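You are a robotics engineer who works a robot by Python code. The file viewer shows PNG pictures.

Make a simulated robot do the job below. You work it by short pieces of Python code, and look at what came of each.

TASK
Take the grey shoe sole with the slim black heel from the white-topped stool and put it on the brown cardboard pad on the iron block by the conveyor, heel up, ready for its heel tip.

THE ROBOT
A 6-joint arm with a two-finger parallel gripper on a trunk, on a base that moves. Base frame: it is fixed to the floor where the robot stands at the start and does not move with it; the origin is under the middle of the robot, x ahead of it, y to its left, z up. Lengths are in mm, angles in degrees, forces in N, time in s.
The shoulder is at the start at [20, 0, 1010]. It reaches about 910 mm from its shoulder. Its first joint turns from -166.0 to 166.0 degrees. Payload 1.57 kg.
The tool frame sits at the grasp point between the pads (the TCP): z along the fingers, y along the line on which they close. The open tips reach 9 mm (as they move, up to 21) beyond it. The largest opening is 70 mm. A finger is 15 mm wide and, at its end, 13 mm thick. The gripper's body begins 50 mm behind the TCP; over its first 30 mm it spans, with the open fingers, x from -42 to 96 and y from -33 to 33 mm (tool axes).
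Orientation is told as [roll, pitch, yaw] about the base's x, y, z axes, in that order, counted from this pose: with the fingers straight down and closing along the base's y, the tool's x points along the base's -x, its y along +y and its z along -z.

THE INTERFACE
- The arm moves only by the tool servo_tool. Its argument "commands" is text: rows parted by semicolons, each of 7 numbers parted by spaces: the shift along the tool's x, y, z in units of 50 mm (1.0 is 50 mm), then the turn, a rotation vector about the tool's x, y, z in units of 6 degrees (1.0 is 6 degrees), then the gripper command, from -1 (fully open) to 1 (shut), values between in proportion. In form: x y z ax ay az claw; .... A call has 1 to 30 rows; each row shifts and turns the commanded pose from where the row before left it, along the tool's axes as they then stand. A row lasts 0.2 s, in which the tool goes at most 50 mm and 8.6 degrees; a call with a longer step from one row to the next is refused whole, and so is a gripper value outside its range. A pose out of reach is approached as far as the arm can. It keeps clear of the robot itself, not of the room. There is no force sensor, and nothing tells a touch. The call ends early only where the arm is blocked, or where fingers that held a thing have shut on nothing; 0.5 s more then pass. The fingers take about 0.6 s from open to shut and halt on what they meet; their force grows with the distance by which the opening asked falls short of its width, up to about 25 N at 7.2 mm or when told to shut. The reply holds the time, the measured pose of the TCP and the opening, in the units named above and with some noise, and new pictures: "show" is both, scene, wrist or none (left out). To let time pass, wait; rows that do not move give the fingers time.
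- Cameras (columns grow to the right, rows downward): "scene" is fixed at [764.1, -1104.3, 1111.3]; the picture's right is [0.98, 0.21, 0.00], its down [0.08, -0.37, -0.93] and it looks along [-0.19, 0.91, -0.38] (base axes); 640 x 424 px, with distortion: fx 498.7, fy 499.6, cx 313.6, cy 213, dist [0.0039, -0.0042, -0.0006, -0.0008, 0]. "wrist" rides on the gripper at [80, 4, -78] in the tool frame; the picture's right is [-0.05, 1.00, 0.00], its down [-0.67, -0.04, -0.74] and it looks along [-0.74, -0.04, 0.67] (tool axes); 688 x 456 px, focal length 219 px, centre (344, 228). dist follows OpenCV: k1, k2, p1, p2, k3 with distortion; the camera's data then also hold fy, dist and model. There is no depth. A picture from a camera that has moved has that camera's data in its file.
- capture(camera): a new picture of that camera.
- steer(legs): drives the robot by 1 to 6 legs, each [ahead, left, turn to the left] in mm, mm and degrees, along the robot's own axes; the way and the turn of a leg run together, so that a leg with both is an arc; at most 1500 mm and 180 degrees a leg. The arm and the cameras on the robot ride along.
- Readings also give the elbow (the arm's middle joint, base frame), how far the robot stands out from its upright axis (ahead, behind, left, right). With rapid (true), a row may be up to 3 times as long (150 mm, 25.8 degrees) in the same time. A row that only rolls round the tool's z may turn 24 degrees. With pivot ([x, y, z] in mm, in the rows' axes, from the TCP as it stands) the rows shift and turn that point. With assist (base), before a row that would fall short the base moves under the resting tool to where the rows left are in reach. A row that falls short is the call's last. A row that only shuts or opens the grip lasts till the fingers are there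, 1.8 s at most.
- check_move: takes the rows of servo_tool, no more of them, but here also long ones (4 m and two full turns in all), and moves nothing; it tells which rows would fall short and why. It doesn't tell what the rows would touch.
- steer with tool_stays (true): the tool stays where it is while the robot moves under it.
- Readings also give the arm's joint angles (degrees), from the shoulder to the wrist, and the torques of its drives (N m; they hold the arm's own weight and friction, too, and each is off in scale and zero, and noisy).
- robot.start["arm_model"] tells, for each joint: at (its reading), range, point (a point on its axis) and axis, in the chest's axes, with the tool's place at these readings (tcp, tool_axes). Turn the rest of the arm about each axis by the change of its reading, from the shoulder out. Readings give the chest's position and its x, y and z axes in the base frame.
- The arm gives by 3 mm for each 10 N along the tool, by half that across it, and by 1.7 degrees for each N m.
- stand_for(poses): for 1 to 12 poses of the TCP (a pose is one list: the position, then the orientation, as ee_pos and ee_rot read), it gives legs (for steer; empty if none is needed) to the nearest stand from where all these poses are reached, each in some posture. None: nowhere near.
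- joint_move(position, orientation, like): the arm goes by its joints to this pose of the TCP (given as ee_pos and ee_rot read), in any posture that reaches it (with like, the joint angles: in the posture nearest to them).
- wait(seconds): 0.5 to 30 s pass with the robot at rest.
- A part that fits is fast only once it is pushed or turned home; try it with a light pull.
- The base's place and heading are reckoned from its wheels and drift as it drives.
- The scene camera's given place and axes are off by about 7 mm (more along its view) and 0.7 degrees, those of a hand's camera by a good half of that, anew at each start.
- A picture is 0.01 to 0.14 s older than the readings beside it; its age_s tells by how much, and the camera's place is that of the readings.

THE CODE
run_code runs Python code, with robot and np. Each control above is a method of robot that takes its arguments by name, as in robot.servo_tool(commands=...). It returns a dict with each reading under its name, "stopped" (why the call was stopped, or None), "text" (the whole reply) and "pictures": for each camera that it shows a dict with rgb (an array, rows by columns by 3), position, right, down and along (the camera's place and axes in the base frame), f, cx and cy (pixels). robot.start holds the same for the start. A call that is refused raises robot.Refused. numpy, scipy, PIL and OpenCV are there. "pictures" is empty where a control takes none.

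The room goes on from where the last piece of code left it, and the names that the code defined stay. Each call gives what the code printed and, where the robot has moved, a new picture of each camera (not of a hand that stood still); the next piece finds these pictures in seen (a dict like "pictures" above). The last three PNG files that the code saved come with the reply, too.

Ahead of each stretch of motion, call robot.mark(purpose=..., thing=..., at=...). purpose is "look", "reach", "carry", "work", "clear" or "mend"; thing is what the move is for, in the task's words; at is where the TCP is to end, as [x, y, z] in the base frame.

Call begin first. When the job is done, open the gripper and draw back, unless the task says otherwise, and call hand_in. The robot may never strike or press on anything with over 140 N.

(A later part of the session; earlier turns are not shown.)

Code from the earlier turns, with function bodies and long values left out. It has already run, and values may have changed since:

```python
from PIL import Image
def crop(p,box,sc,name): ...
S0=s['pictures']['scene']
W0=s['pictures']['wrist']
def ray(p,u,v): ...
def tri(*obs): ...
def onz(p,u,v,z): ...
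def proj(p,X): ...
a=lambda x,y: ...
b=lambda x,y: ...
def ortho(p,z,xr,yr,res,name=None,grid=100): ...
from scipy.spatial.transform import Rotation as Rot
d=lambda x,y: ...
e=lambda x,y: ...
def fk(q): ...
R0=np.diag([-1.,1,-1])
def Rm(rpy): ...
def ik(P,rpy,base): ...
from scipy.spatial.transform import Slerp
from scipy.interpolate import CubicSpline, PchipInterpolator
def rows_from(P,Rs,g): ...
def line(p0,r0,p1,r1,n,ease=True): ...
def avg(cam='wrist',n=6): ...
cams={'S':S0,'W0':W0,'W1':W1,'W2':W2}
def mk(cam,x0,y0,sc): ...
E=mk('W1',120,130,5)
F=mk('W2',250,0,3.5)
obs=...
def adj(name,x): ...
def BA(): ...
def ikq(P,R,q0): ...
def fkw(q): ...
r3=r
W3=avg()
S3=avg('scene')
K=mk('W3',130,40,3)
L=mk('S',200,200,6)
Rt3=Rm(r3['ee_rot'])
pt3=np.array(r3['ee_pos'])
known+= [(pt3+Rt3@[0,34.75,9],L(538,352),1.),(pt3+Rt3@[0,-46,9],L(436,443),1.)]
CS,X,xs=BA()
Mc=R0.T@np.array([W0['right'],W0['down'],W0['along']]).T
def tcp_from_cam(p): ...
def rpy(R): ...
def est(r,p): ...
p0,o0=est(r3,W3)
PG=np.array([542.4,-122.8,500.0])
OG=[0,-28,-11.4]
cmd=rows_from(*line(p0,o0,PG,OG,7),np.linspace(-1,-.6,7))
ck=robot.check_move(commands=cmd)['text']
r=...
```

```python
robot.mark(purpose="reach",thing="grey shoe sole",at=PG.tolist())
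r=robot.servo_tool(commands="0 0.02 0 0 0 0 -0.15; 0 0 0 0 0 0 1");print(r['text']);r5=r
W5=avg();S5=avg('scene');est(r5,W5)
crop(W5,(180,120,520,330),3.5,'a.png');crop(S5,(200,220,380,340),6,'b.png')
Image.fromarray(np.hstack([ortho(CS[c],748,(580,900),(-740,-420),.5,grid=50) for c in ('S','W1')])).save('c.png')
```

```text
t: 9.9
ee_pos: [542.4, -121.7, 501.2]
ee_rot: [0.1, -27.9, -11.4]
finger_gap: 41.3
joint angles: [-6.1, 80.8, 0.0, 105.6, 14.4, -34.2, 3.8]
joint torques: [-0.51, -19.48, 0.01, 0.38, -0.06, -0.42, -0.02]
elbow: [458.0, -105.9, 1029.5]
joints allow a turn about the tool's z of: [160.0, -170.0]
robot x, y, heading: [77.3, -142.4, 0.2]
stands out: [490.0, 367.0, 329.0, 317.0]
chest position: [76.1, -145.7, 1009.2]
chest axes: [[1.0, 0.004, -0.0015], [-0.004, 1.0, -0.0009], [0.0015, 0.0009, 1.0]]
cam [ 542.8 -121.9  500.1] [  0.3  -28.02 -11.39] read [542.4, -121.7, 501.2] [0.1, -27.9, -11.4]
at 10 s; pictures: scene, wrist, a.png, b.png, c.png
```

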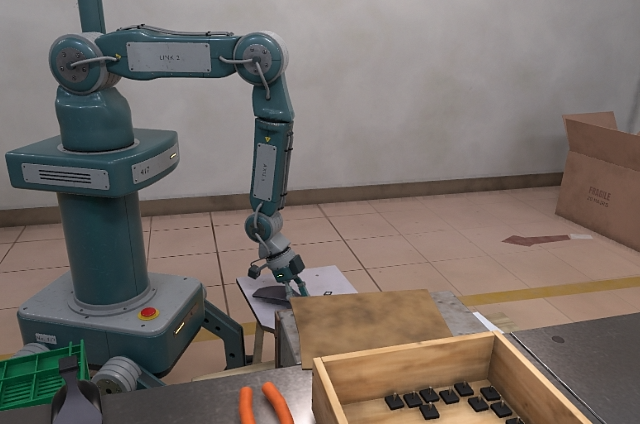

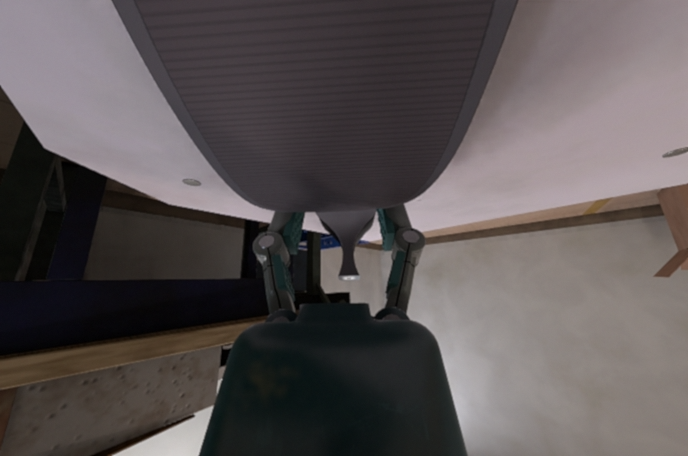

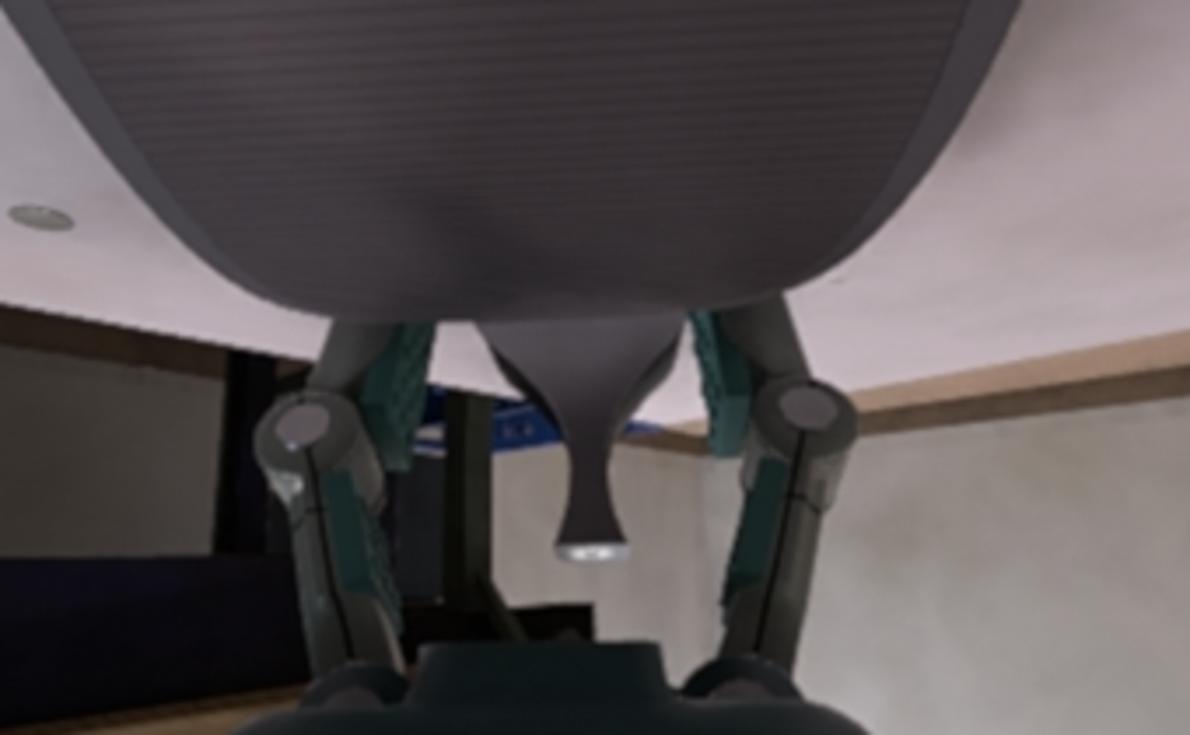

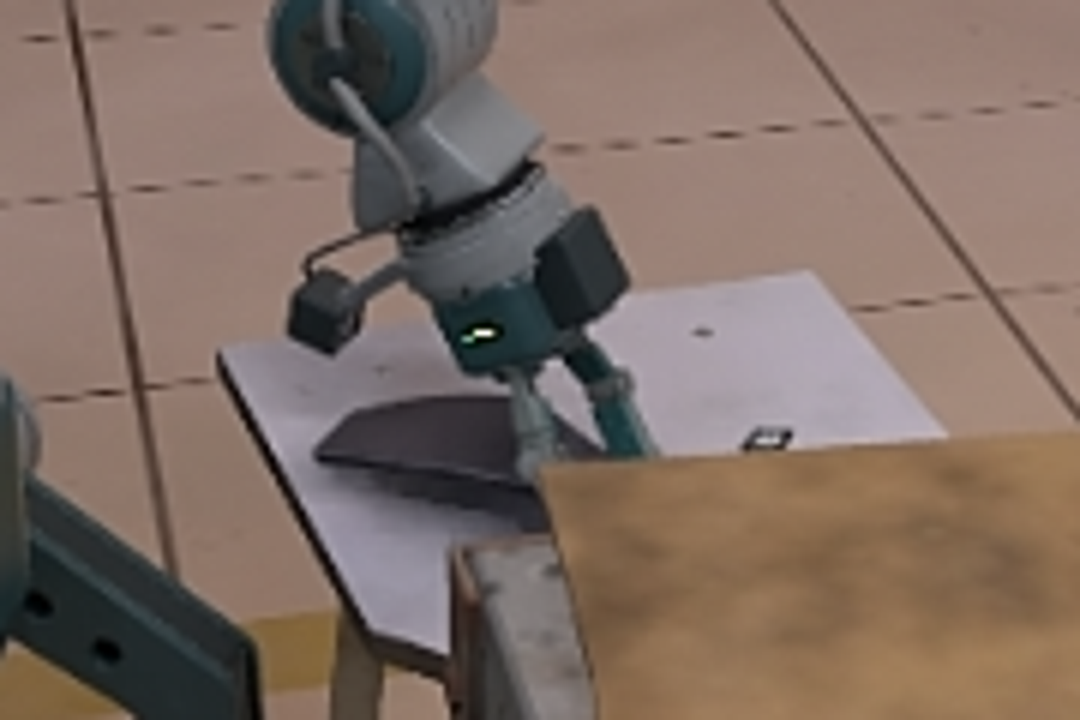

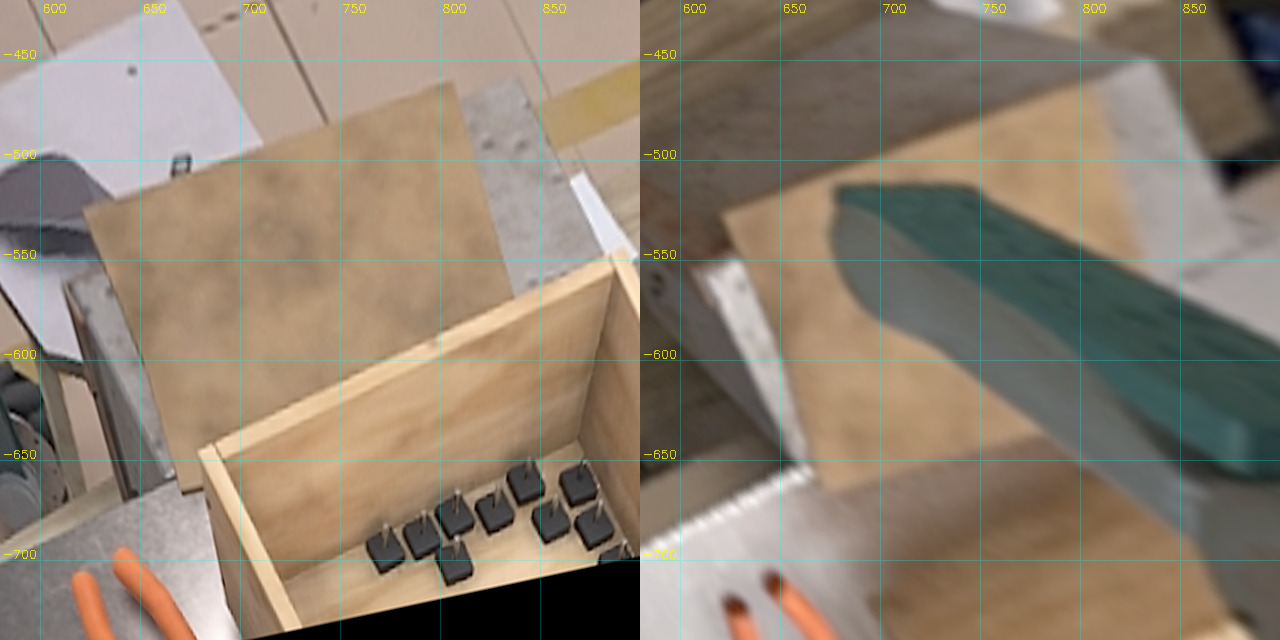

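```python
chP=np.array(r5['chest position']);chA=np.array(r5['chest axes'])
PG0,OG0=est(r5,W5)
PL=np.array([750,-562,500.0-478.3+748.1]);OL=[0,-28,-8]
for P in (PL,PL+[0,0,50]): 
    q,e=ikq(P,Rm(OL),[34,76,0,40,12,38,-23]);print(q.round(1),round(e,2))
T=[548,-130,575]
cmd=rows_from(*line(PG0,OG0,T,OG0,5),1)
ck=robot.check_move(commands=cmd)['text'];print(ck)
if ck.startswith('every row'):
    robot.mark(purpose="carry",thing="grey shoe sole",at=PL.tolist())
    r=robot.servo_tool(commands=cmd);print(r['text']);r6=r
    W6=avg();S6=avg('scene');est(r6,W6)
    crop(W6,(180,120,520,330),3.5,'a.png');crop(S6,(200,200,380,320),6,'b.png')
```

```text
cam [ 542.8 -121.9  500.1] [  0.3  -28.02 -11.39] read [542.4, -121.7, 501.2] [0.1, -27.9, -11.4]
[ 35.7  74.8  -0.   42.4  20.1  39.3 -40.5] 0.0
[ 35.7  69.7  -0.   44.3  18.9  42.2 -38.9] 0.0
every row is in reach
t: 11.3
ee_pos: [548.8, -131.6, 573.3]
ee_rot: [0.2, -27.8, -11.5]
finger_gap: 41.3
joint angles: [-4.5, 69.1, 0.0, 114.8, 13.8, -31.7, 2.5]
joint torques: [-0.01, -20.69, 0.16, -1.29, 0.02, -0.79, -0.01]
elbow: [444.3, -118.3, 1102.1]
joints allow a turn about the tool's z of: [170.0, -170.0]
robot x, y, heading: [77.2, -142.4, 0.2]
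stands out: [495.0, 368.0, 329.0, 317.0]
chest position: [76.2, -145.8, 1009.2]
chest axes: [[1.0, 0.004, -0.0015], [-0.004, 1.0, -0.0008], [0.0015, 0.0008, 1.0]]
cam [ 548.9 -131.6  573.7] [  0.33 -27.9  -11.46] read [548.8, -131.6, 573.3] [0.2, -27.8, -11.5]
at 11 s; pictures: scene, wrist, a.png, b.png
```

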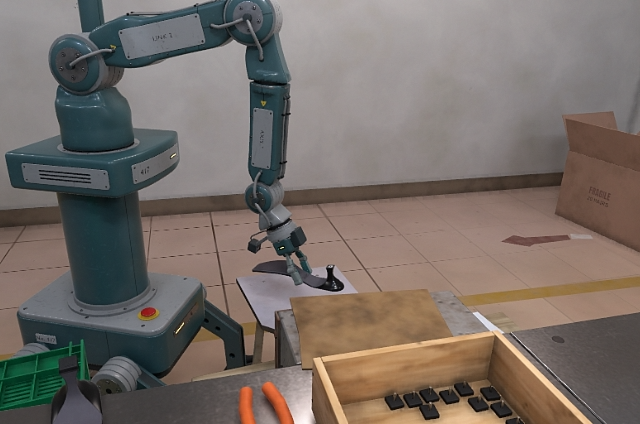

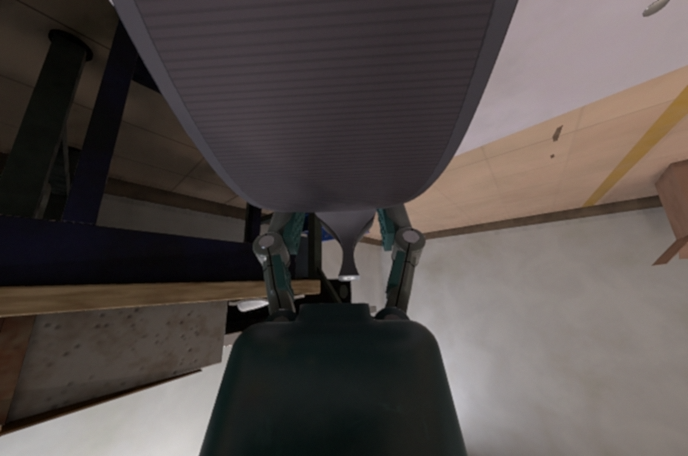

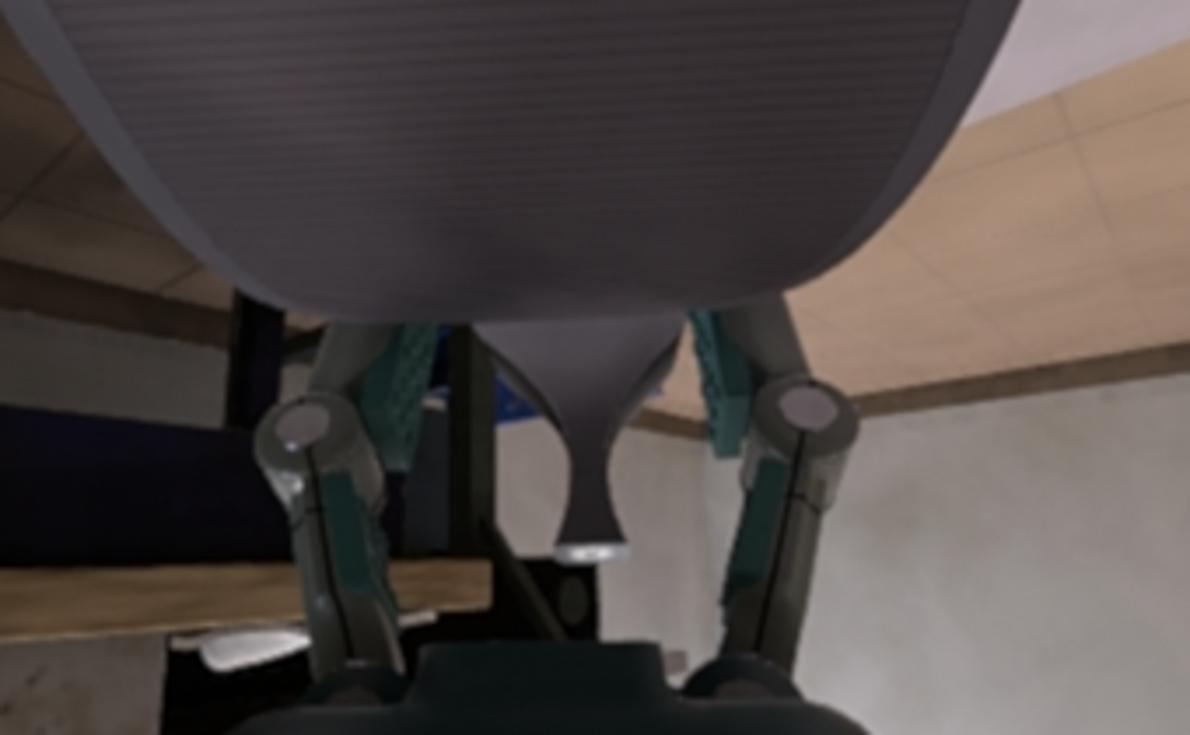

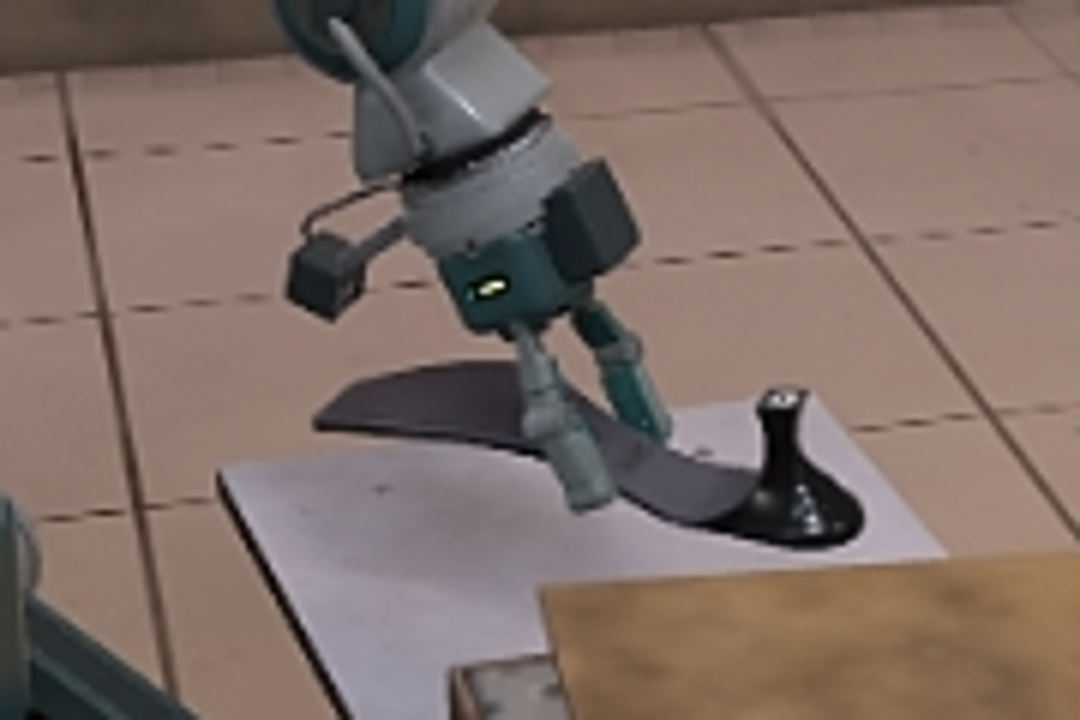

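```python
p6,o6=est(r6,W6)
q0=np.array(r6['joint angles']);off=p6-fkw(q0)[0];print('model offset',off.round(1),rpy(fkw(q0)[1]).round(2))
qe,_=ikq(PL+[0,0,45]-off,Rm(OL),[34,76,0,40,12,38,-23])
qa,_=ikq(np.array([600,-200,745]),Rm([0,-28,-9]),[5,50,0,115,10,-10,-5])
qb,_=ikq(np.array([685,-400,845]),Rm([0,-28,-10]),[22,45,0,95,15,20,-25])
print(qa.round(1),qb.round(1),qe.round(1))
kn=np.array([0,.32,.7,1.])
for q,t in ((qa,kn[1]),(qb,kn[2])):
    j5=q0[4]+t*(qe[4]-q0[4]);q[6]+=(q[4]-j5)*np.cos(np.radians(q[5]));q[4]=j5
sp=CubicSpline(kn,[q0,qa,qb,qe],bc_type='natural')
ts=np.linspace(0,1,23);ts=.4*ts+.6*(3*ts**2-2*ts**3)
PP=[fkw(sp(t)) for t in ts]
Rg=Rm(OG0);solepts=(np.array([[423,-114,478.3],[430,-82,478.3],[490,-143,500],[487,-80,500],[633,-140,478.3],[610,-158,478.3],[616,-116,478.3],[610,-135.6,526]])-PG0)@Rg
for t,(p,R) in zip(ts,PP):
    w=p+solepts@R.T
    print(p.round(0),rpy(R).round(0),'j6',sp(t)[5].round(1),'low',w[:,2].min().round(0),'to block',(702-(w[:,:2]@[.33,-.944]).max()).round(0))
cmd=rows_from([p for p,_ in PP],[R for _,R in PP],1)
ck=robot.check_move(commands=cmd)['text'];print(ck)
```

```text
cam [ 548.9 -131.6  573.7] [  0.33 -27.9  -11.46] read [548.8, -131.6, 573.3] [0.2, -27.8, -11.5]
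model offset [ 1.6  1.1 -1.7] [  0.21 -27.9  -11.35]
[  5.7  43.8  -0.  119.4   8.2 -11.3  -4.9] [ 25.7  44.    0.   91.9  23.6  18.4 -36.2] [ 35.9  69.9  -0.   44.7  19.1  41.9 -39.3]
[ 547. -133.  575.] [  0. -28. -11.] j6 -31.7 low 553.0 to block 340.0
[ 553. -136.  588.] [  0. -28. -11.] j6 -30.4 low 566.0 to block 335.0
[ 559. -141.  605.] [ -0. -28. -11.] j6 -28.7 low 582.0 to block 329.0
[ 566. -146.  625.] [ -0. -28. -11.] j6 -26.5 low 603.0 to block 321.0
[ 573. -154.  648.] [ -1. -28. -10.] j6 -24.1 low 625.0 to block 312.0
[ 579. -163.  673.] [ -1. -28. -10.] j6 -21.3 low 650.0 to block 301.0
[ 585. -174.  698.] [ -1. -28.  -9.] j6 -18.1 low 675.0 to block 289.0
[ 592. -189.  723.] [ -1. -28.  -9.] j6 -14.7 low 700.0 to block 273.0
[ 599. -207.  747.] [ -1. -28.  -9.] j6 -10.9 low 724.0 to block 254.0
[ 608. -229.  769.] [ -2. -28.  -9.] j6 -6.7 low 746.0 to block 230.0
[ 619. -256.  789.] [ -2. -27.  -9.] j6 -2.3 low 765.0 to block 201.0
[ 631. -286.  806.] [ -2. -27.  -9.] j6 2.3 low 782.0 to block 168.0
[ 644. -319.  821.] [ -2. -27. -10.] j6 7.0 low 797.0 to block 132.0
[ 659. -354.  833.] [ -2. -27. -10.] j6 11.7 low 809.0 to block 94.0
[ 674. -389.  841.] [ -2. -27. -10.] j6 16.3 low 817.0 to block 56.0
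[ 689. -422.  845.] [ -1. -27. -10.] j6 20.7 low 821.0 to block 20.0
[ 705. -453.  846.] [ -1. -27. -10.] j6 24.8 low 822.0 to block -14.0
[ 718. -480.  843.] [ -1. -27. -10.] j6 28.7 low 819.0 to block -44.0
[ 729. -504.  838.] [ -1. -27.  -9.] j6 32.2 low 815.0 to block -70.0
[ 738. -524.  832.] [ -0. -28.  -9.] j6 35.3 low 809.0 to block -91.0
[ 743. -541.  826.] [ -0. -28.  -9.] j6 38.0 low 803.0 to block -108.0
[ 747. -554.  821.] [ -0. -28.  -8.] j6 40.2 low 798.0 to block -121.0
[ 748. -563.  816.] [ -0. -28.  -8.] j6 41.9 low 794.0 to block -130.0
every row is in reach
at 11 s; pictures: scene, wrist
```

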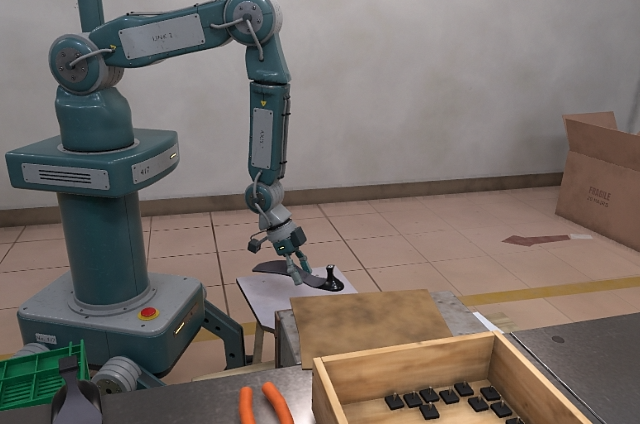

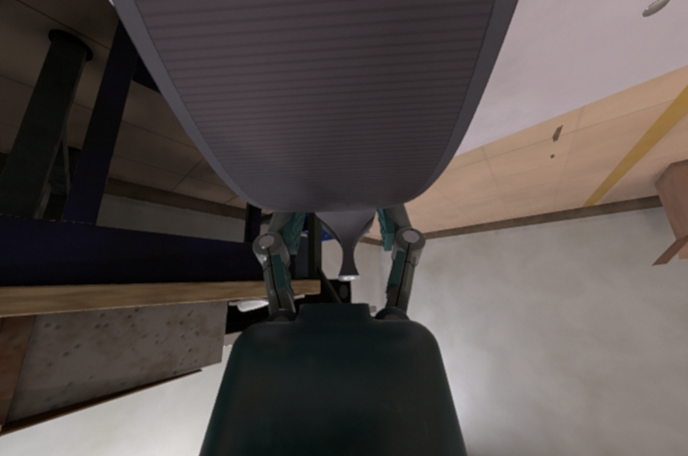

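```python
robot.mark(purpose="carry",thing="grey shoe sole",at=PL.tolist())
r=robot.servo_tool(commands=cmd);print(r['text']);r7=r
W7=avg();S7=avg('scene');p7,o7=est(r7,W7)
crop(W7,(0,0,688,330),2,'a.png');crop(S7,(260,210,500,390),5,'b.png')
w=p7+solepts@Rm(o7).T;print(w.round(1));print(((proj(CS['S'],w)+.5-[260,210])*5).round(0))
```

```text
t: 16.2
ee_pos: [748.5, -562.6, 816.5]
ee_rot: [-0.1, -28.4, -7.9]
finger_gap: 41.3
joint angles: [35.9, 68.8, 0.0, 46.3, 19.7, 40.9, -40.0]
joint torques: [-0.5, -29.5, 0.05, -9.16, 0.21, -0.63, 0.06]
elbow: [379.2, -349.5, 1107.9]
joints allow a turn about the tool's z of: [210.0, -130.0]
robot x, y, heading: [77.3, -142.4, 0.2]
stands out: [691.0, 368.0, 328.0, 467.0]
chest position: [76.9, -147.1, 1010.2]
chest axes: [[1.0, 0.004, -0.0017], [-0.004, 1.0, 0.0011], [0.0017, -0.0011, 1.0]]
cam [ 747.6 -562.2  816.7] [ -0.   -28.42  -7.9 ] read [748.5, -562.6, 816.5] [-0.1, -28.4, -7.9]
[[ 628.4 -561.8  793.4]
 [ 633.5 -529.4  793.2]
 [ 696.8 -586.7  815.7]
 [ 690.1 -524.   815.3]
 [ 839.6 -575.4  795. ]
 [ 817.7 -594.7  794.9]
 [ 821.2 -552.4  794.7]
 [ 816.  -572.1  842.5]]
[[ 140.  362.]
 [ 189.  305.]
 [ 393.  361.]
 [ 405.  242.]
 [1003.  482.]
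 [ 909.  516.]
 [ 918.  424.]
 [ 920.  284.]]
at 16 s; pictures: scene, wrist, a.png, b.png
```

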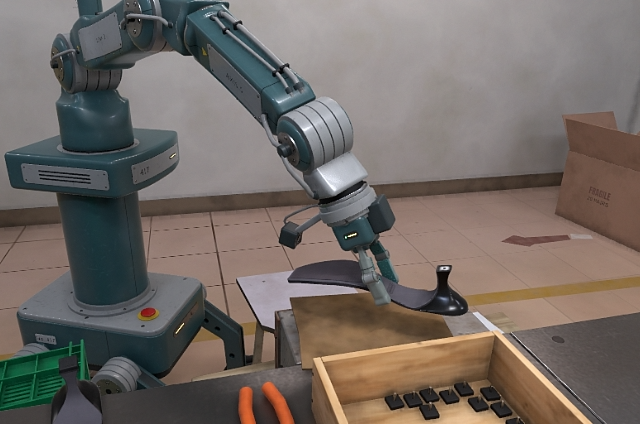

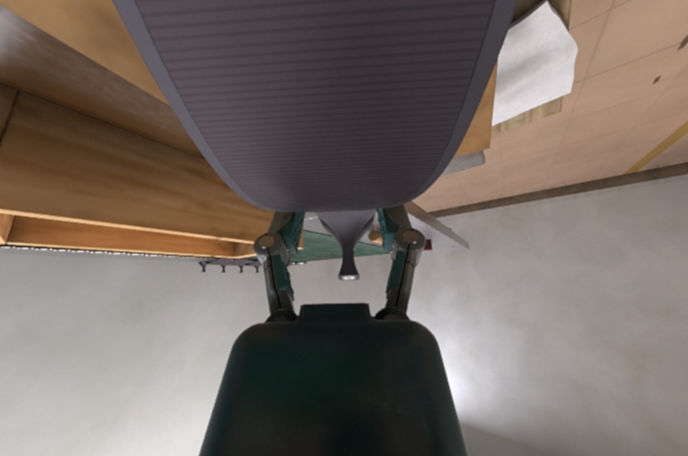

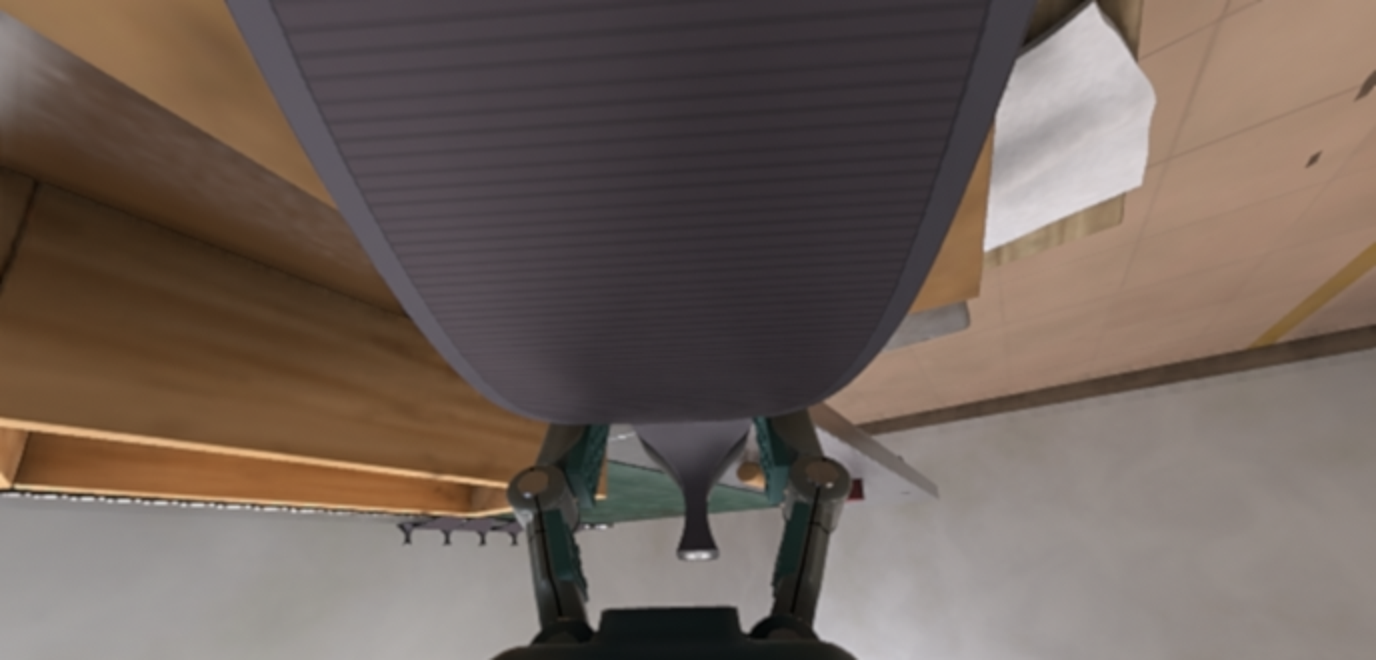

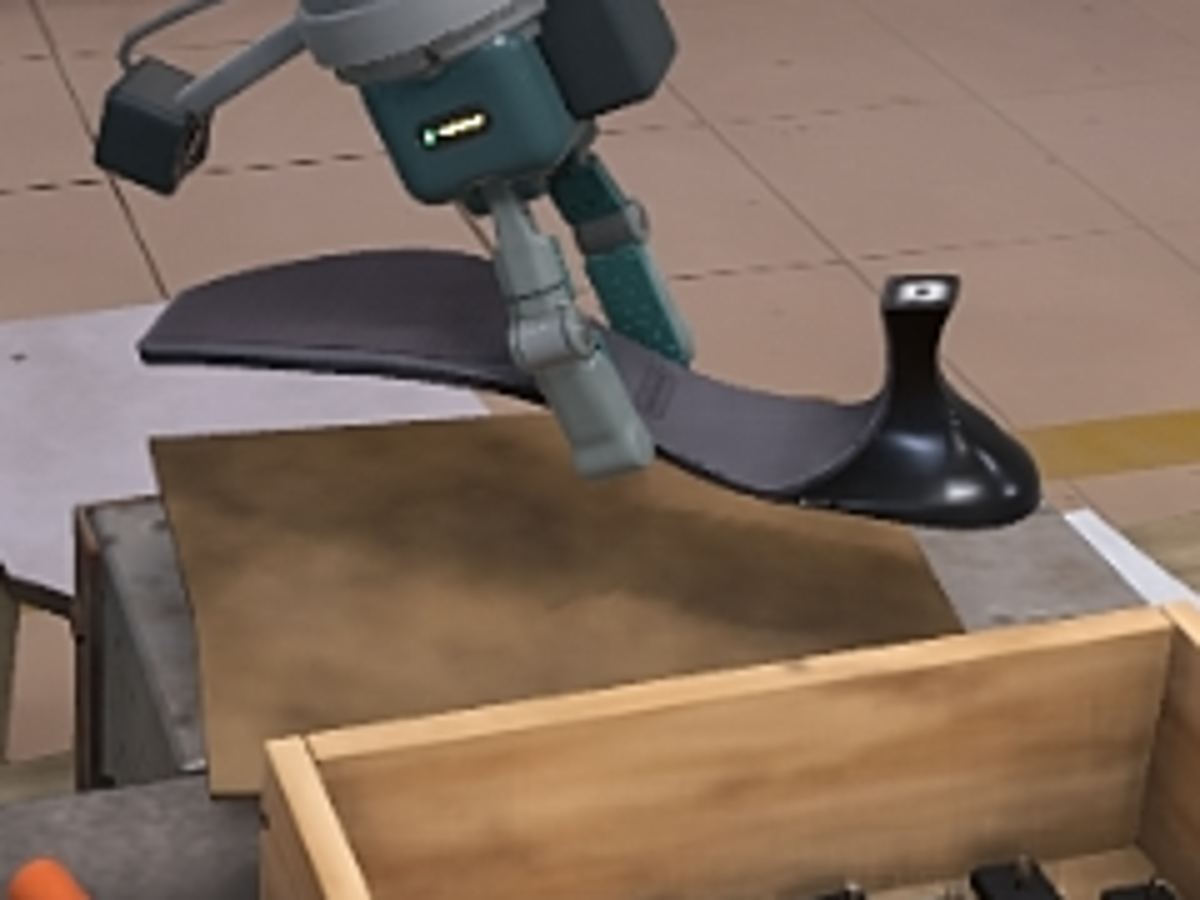

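```python
cams['W7']=W7;M=mk('W7',0,0,2);N=mk('S',260,210,5)
obs['pad3'].append(M(980,297));obs['box4'].append(M(606,499))
obs['pad1'][0]=N(150,438);obs['pad2'][0]=N(212,795)
hl=(X['heel']-np.array([542.9,-123.9,499.8]))@Rm([-.1,-28,-11])
known.append((p7+Rm(o7)@hl,N(922,291),1.))
CS,X,xs=BA()
for n in ('B','d1','heel','pad1','pad2','pad3','blk2','box2','box4'): print(n,X[n],[np.round(proj(CS[c],X[n])-[u,v],1).tolist() for c,u,v in obs[n]])
for P,(c,u,v),s in known: print(c,(proj(CS[c],P)-[u,v]).round(1))
zp=X['pad3'][2]
for q in ((0,10),(170,110),(335,207),(915,312),(993,130)): print(onz(CS['W7'],*M(*q)[1:],zp))
for q in ((423,369),(580,515)): print(onz(CS['W1'],*E(*q)[1:],zp))
```

```text
rms 5.5 max 63.1
[[ 9.58 -2.61  6.93  0.12  0.25 -0.69]
 [-0.28 -2.67 -0.66 -0.3   0.41 -0.1 ]
 [ 3.11  0.68 -0.11  0.06 -0.01  0.1 ]
 [ 0.59  0.19 -0.62  0.04 -0.02 -0.02]
 [ 0.03  0.69 -0.14 -0.01  0.03  0.05]
 [-0.61 -0.   -0.07 -0.02  0.02  0.05]
 [-0.65 -0.8   0.32 -0.04 -0.04 -0.11]]
B [588.9  93.8 479. ] [[0.1, -0.1], [0.0, -0.0], [-0.4, -0.1], [0.2, 0.1]]
d1 [ 551.8 -165.9  479. ] [[0.0, 0.1], [-0.1, -0.1]]
heel [ 609.3 -134.9  527.1] [[0.1, 0.3], [0.2, 0.1], [0.3, -0.2], [-0.0, -0.0], [-0.1, 0.1]]
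pad1 [ 621.6 -525.1  750. ] [[-1.1, 0.2], [-0.3, -0.5], [-0.2, 0.1], [1.0, 0.8]]
pad2 [ 673.3 -662.3  749.4] [[0.7, -0.3], [-0.8, -0.2], [-0.2, -0.6]]
pad3 [ 806.8 -459.1  750. ] [[0.1, 0.4], [-0.2, 0.1], [0.1, 0.5], [0.0, -0.1]]
blk2 [ 838.3 -447.3  745.7] [[0.0, 0.0], [-0.0, -0.0]]
box2 [ 872.3 -628.8  807.6] [[0.2, -0.1], [0.2, -0.5], [-0.3, -0.0]]
box4 [ 961.3 -671.2  798.6] [[30.0, -0.2], [31.5, -0.3], [-2.7, 0.6]]
W2 [ 3.1 -1.2]
W2 [-1.6 -1.1]
W2 [ 0.8 -0.2]
W2 [-0.7  0.3]
S [-0.3 -0.1]
S [0.2 0.2]
S [-0.2  0.2]
S [0.8 0.1]
S [-1.1 -0.5]
[ 674.1 -669.   750. ]
[ 692.9 -663.1  750. ]
[ 721.4 -654.1  750. ]
[ 812.7 -480.6  750. ]
[ 732.9 -487.3  750. ]
[ 674.6 -662.4  750. ]
[ 779.8 -633.2  750. ]
at 16 s; pictures: none, as the robot has not moved
```

```python
obs['box2'].append(obs['box4'].pop())
CS,X,xs=BA()
for n in ('B','d1','heel','pad1','pad2','pad3','blk2','box2','box4'): print(n,X[n],[np.round(proj(CS[c],X[n])-[u,v],1).tolist() for c,u,v in obs[n]])
zp=X['pad3'][2]
for q in ((0,10),(170,110),(335,207),(915,312),(993,130)): print(onz(CS['W7'],*M(*q)[1:],zp))
for q in ((423,369),(580,515)): print(onz(CS['W1'],*E(*q)[1:],zp))
for q in ((150,438),(175,540),(197,630),(212,795),(912,532),(965,630)): print('S',onz(CS['S'],*N(*q)[1:],zp))
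zb=p7[2]-(500.3-X['B'][2])
for q in ((141,361),(1040,500),(1020,520),(960,529),(870,520)): print('sole',onz(CS['S'],*N(*q)[1:],zb))
```

```text
rms 0.57 max 2.2
[[ 5.19 -3.86  5.73  0.03  0.51 -0.71]
 [ 0.65 -3.38  0.14 -0.38  0.16 -0.  ]
 [ 2.65  1.43  0.08  0.05 -0.06  0.06]
 [ 0.04  0.27 -0.07  0.06 -0.02 -0.06]
 [-0.11  0.51  0.27 -0.06  0.01  0.02]
 [-0.23 -0.57  0.03 -0.06  0.01  0.02]
 [ 0.14 -0.22 -0.59  0.01  0.04 -0.02]]
B [591.1  92.6 478.4] [[0.1, -0.0], [0.0, -0.1], [-0.3, -0.1], [0.1, 0.1]]
d1 [ 553.  -166.6  478.4] [[0.1, 0.1], [-0.0, -0.1]]
heel [ 610.4 -135.9  526.7] [[0.2, 0.4], [0.3, 0.1], [0.4, -0.3], [-0.0, -0.0], [-0.2, 0.2]]
pad1 [ 620.5 -525.9  750.3] [[-1.1, 0.2], [-0.2, -0.5], [-0.2, 0.1], [1.0, 0.8]]
pad2 [ 671.5 -663.4  749.8] [[0.6, -0.2], [-0.6, -0.3], [-0.2, -0.6]]
pad3 [ 805.5 -459.8  750.2] [[-0.4, 0.4], [0.2, -0.1], [0.5, 0.3], [-0.2, 0.1]]
blk2 [ 837.6 -449.1  746.4] [[-0.0, 0.1], [0.0, 0.1]]
box2 [ 870.8 -631.1  809.1] [[0.3, -0.2], [0.1, -0.3], [-0.5, 0.3], [0.0, -0.3]]
box4 [ 933.5 -756.7  811. ] [[0.1, 0.2], [-0.0, -0.1]]
[ 674.5 -664.8  750.2]
[ 692.9 -659.1  750.2]
[ 720.9 -650.4  750.2]
[ 811.1 -480.8  750.2]
[ 732.8 -487.2  750.2]
[ 673.1 -663.7  750.2]
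[ 778.4 -635.1  750.2]
S [ 621.7 -524.8  750.2]
S [ 640.  -570.9  750.2]
S [ 654.2 -606.7  750.2]
S [ 671.1 -664.4  750.2]
S [ 825.  -524.8  750.2]
S [ 836.3 -565.4  750.2]
sole [ 628.4 -559.8  794.7]
sole [ 847.6 -574.7  794.7]
sole [ 842.5 -584.4  794.7]
sole [ 828.8 -591.3  794.7]
sole [ 808.7 -592.1  794.7]
at 16 s; pictures: none, as the robot has not moved
```

```python
PL=np.array([746.5,-562.5,771.0]);OL=[0.1,-28,-10.3]
t=np.array([0,.2,.48,.72,.87,.95,1.])
P=p7+t[:,None]*(PL-p7);tt=np.minimum(t/.87,1)
P[:,:2]=p7[:2]+tt[:,None]*(PL-p7)[:2]
Rs=Slerp([0,1],Rot.from_matrix([Rm(o7),Rm(OL)]))(tt).as_matrix()
cmd=rows_from(P,Rs,1)
ck=robot.check_move(commands=cmd)['text'];print(ck)
if ck.startswith('every row'):
    robot.mark(purpose="carry",thing="grey shoe sole",at=PL.tolist())
    r=robot.servo_tool(commands=cmd);print(r['text']);r8=r
    W8=avg();S8=avg('scene');p8,o8=est(r8,W8)
    crop(W8,(0,0,688,330),2,'a.png');crop(S8,(260,210,500,390),5,'b.png')
```

```text
every row is in reach
t: 17.7
ee_pos: [746.1, -562.4, 772.8]
ee_rot: [0.1, -27.9, -10.2]
finger_gap: 41.3
joint angles: [35.7, 72.9, 0.0, 45.3, 19.2, 37.7, -38.1]
joint torques: [0.07, -24.93, 0.07, -7.67, -0.05, -0.44, 0.11]
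elbow: [386.7, -351.5, 1080.2]
joints allow a turn about the tool's z of: [210.0, -130.0]
robot x, y, heading: [77.3, -142.4, 0.2]
stands out: [691.0, 368.0, 328.0, 466.0]
chest position: [76.7, -146.9, 1010.2]
chest axes: [[1.0, 0.004, -0.0015], [-0.004, 1.0, 0.0009], [0.0015, -0.0009, 1.0]]
cam [ 746.5 -563.4  773.3] [  0.14 -27.97 -10.3 ] read [746.1, -562.4, 772.8] [0.1, -27.9, -10.2]
at 18 s; pictures: scene, wrist, a.png, b.png
```

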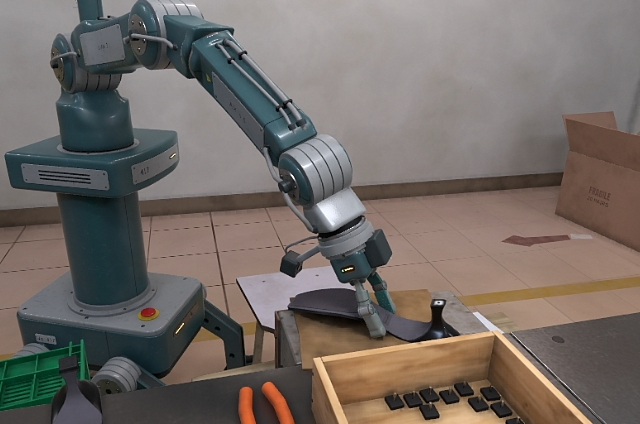

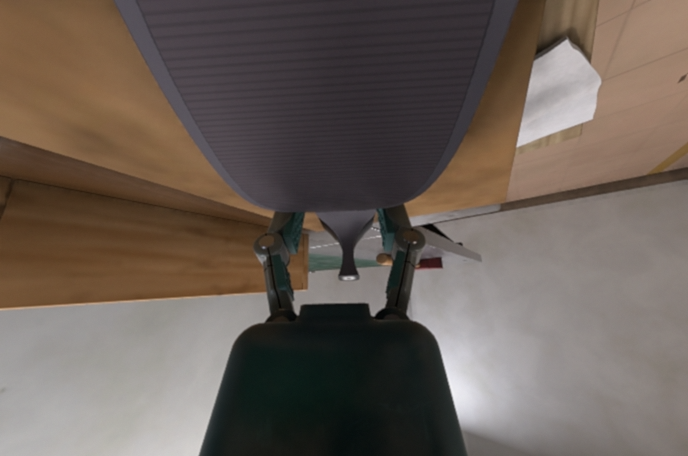

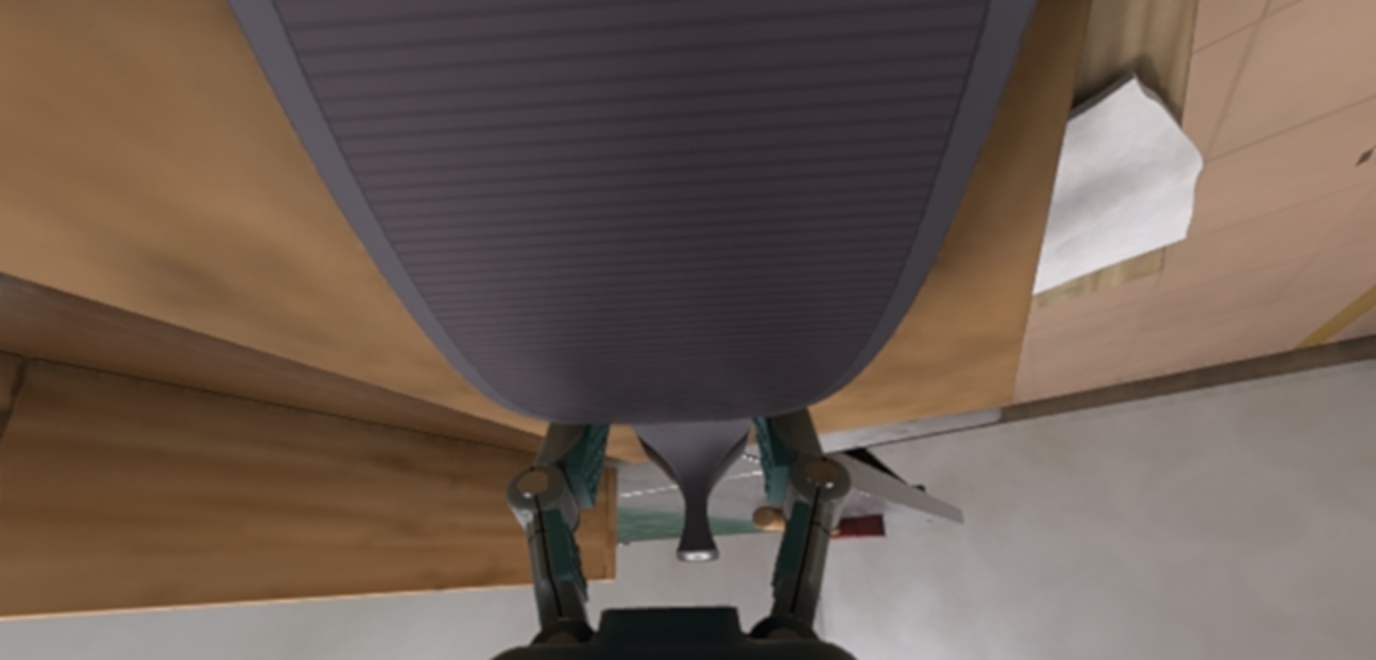

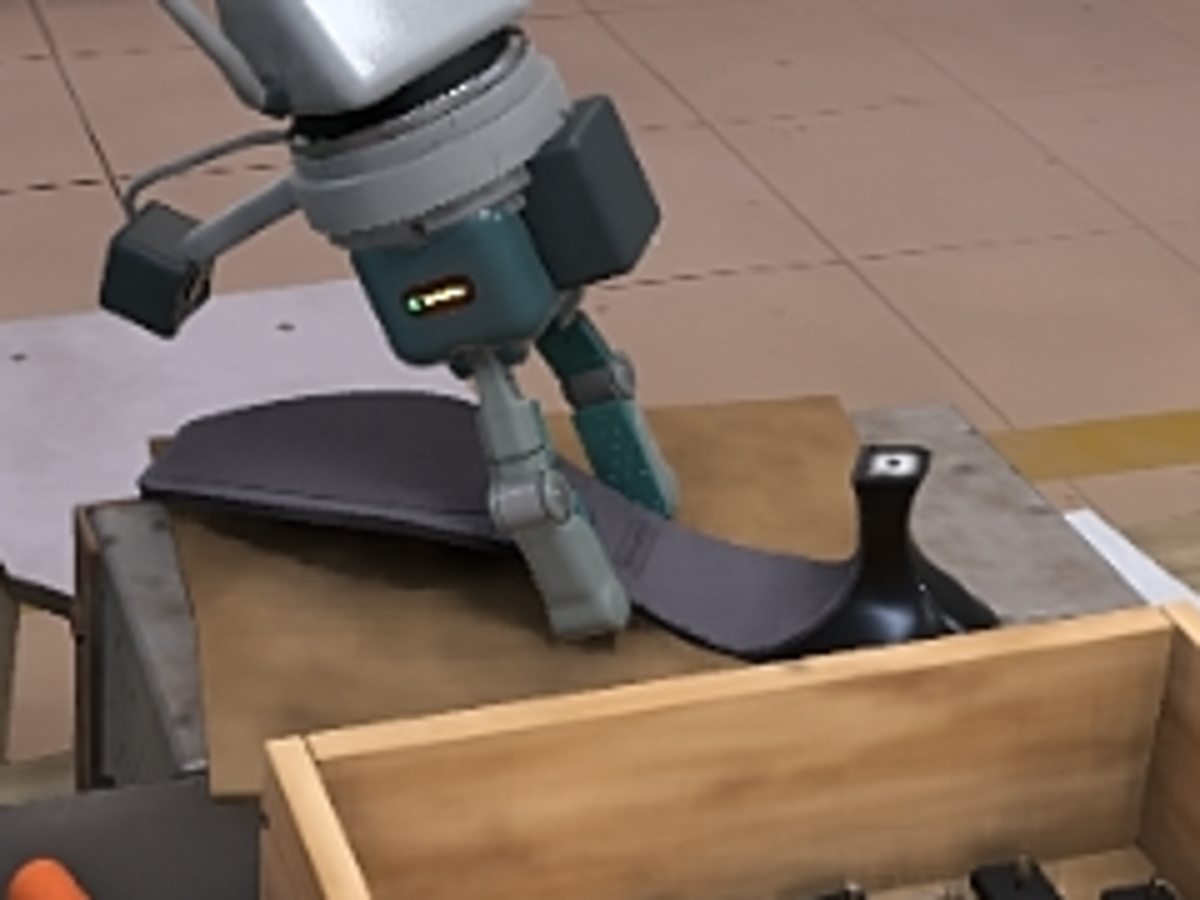

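```python
R8=Rm(o8);END=p8+np.array([-95,40,150])
c1=p8+np.array([-15,3,80])
t=np.linspace(0,1,9);t=.4*t+.6*(3*t**2-2*t**3)
P=((1-t)**2)[:,None]*p8+(2*t*(1-t))[:,None]*c1+(t**2)[:,None]*END
cmd="0 0 0 0 0 0 -1; "+rows_from(P,[R8]*len(P),-1)
ck=robot.check_move(commands=cmd)['text'];print(ck)
if ck.startswith('every row'):
    robot.mark(purpose="clear",thing="grey shoe sole",at=END.round(0).tolist())
    r=robot.servo_tool(commands=cmd);print(r['text']);r9=r
    W9=avg();S9=avg('scene')
    crop(W9,(100,0,560,220),3,'a.png');crop(S9,(260,210,500,390),5,'b.png')
    Image.fromarray(np.clip(np.abs(S9['rgb'].astype(int)-S0['rgb'].astype(int))*3,0,255).astype(np.uint8)).resize((1280,848)).save('c.png')
```

```text
every row is in reach
t: 21.2
ee_pos: [653.8, -521.8, 922.0]
ee_rot: [0.1, -27.8, -10.2]
finger_gap: 69.9
joint angles: [37.6, 41.9, 0.0, 80.9, 22.6, 34.0, -43.5]
joint torques: [-0.11, -24.19, 0.04, -8.29, 0.24, -0.47, -0.01]
elbow: [312.5, -308.9, 1254.0]
joints allow a turn about the tool's z of: [210.0, -130.0]
robot x, y, heading: [77.2, -142.4, 0.2]
stands out: [597.0, 368.0, 328.0, 428.0]
chest position: [76.5, -146.8, 1010.2]
chest axes: [[1.0, 0.004, -0.0014], [-0.004, 1.0, 0.0008], [0.0014, -0.0008, 1.0]]
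at 21 s; pictures: scene, wrist, a.png, b.png, c.png
```

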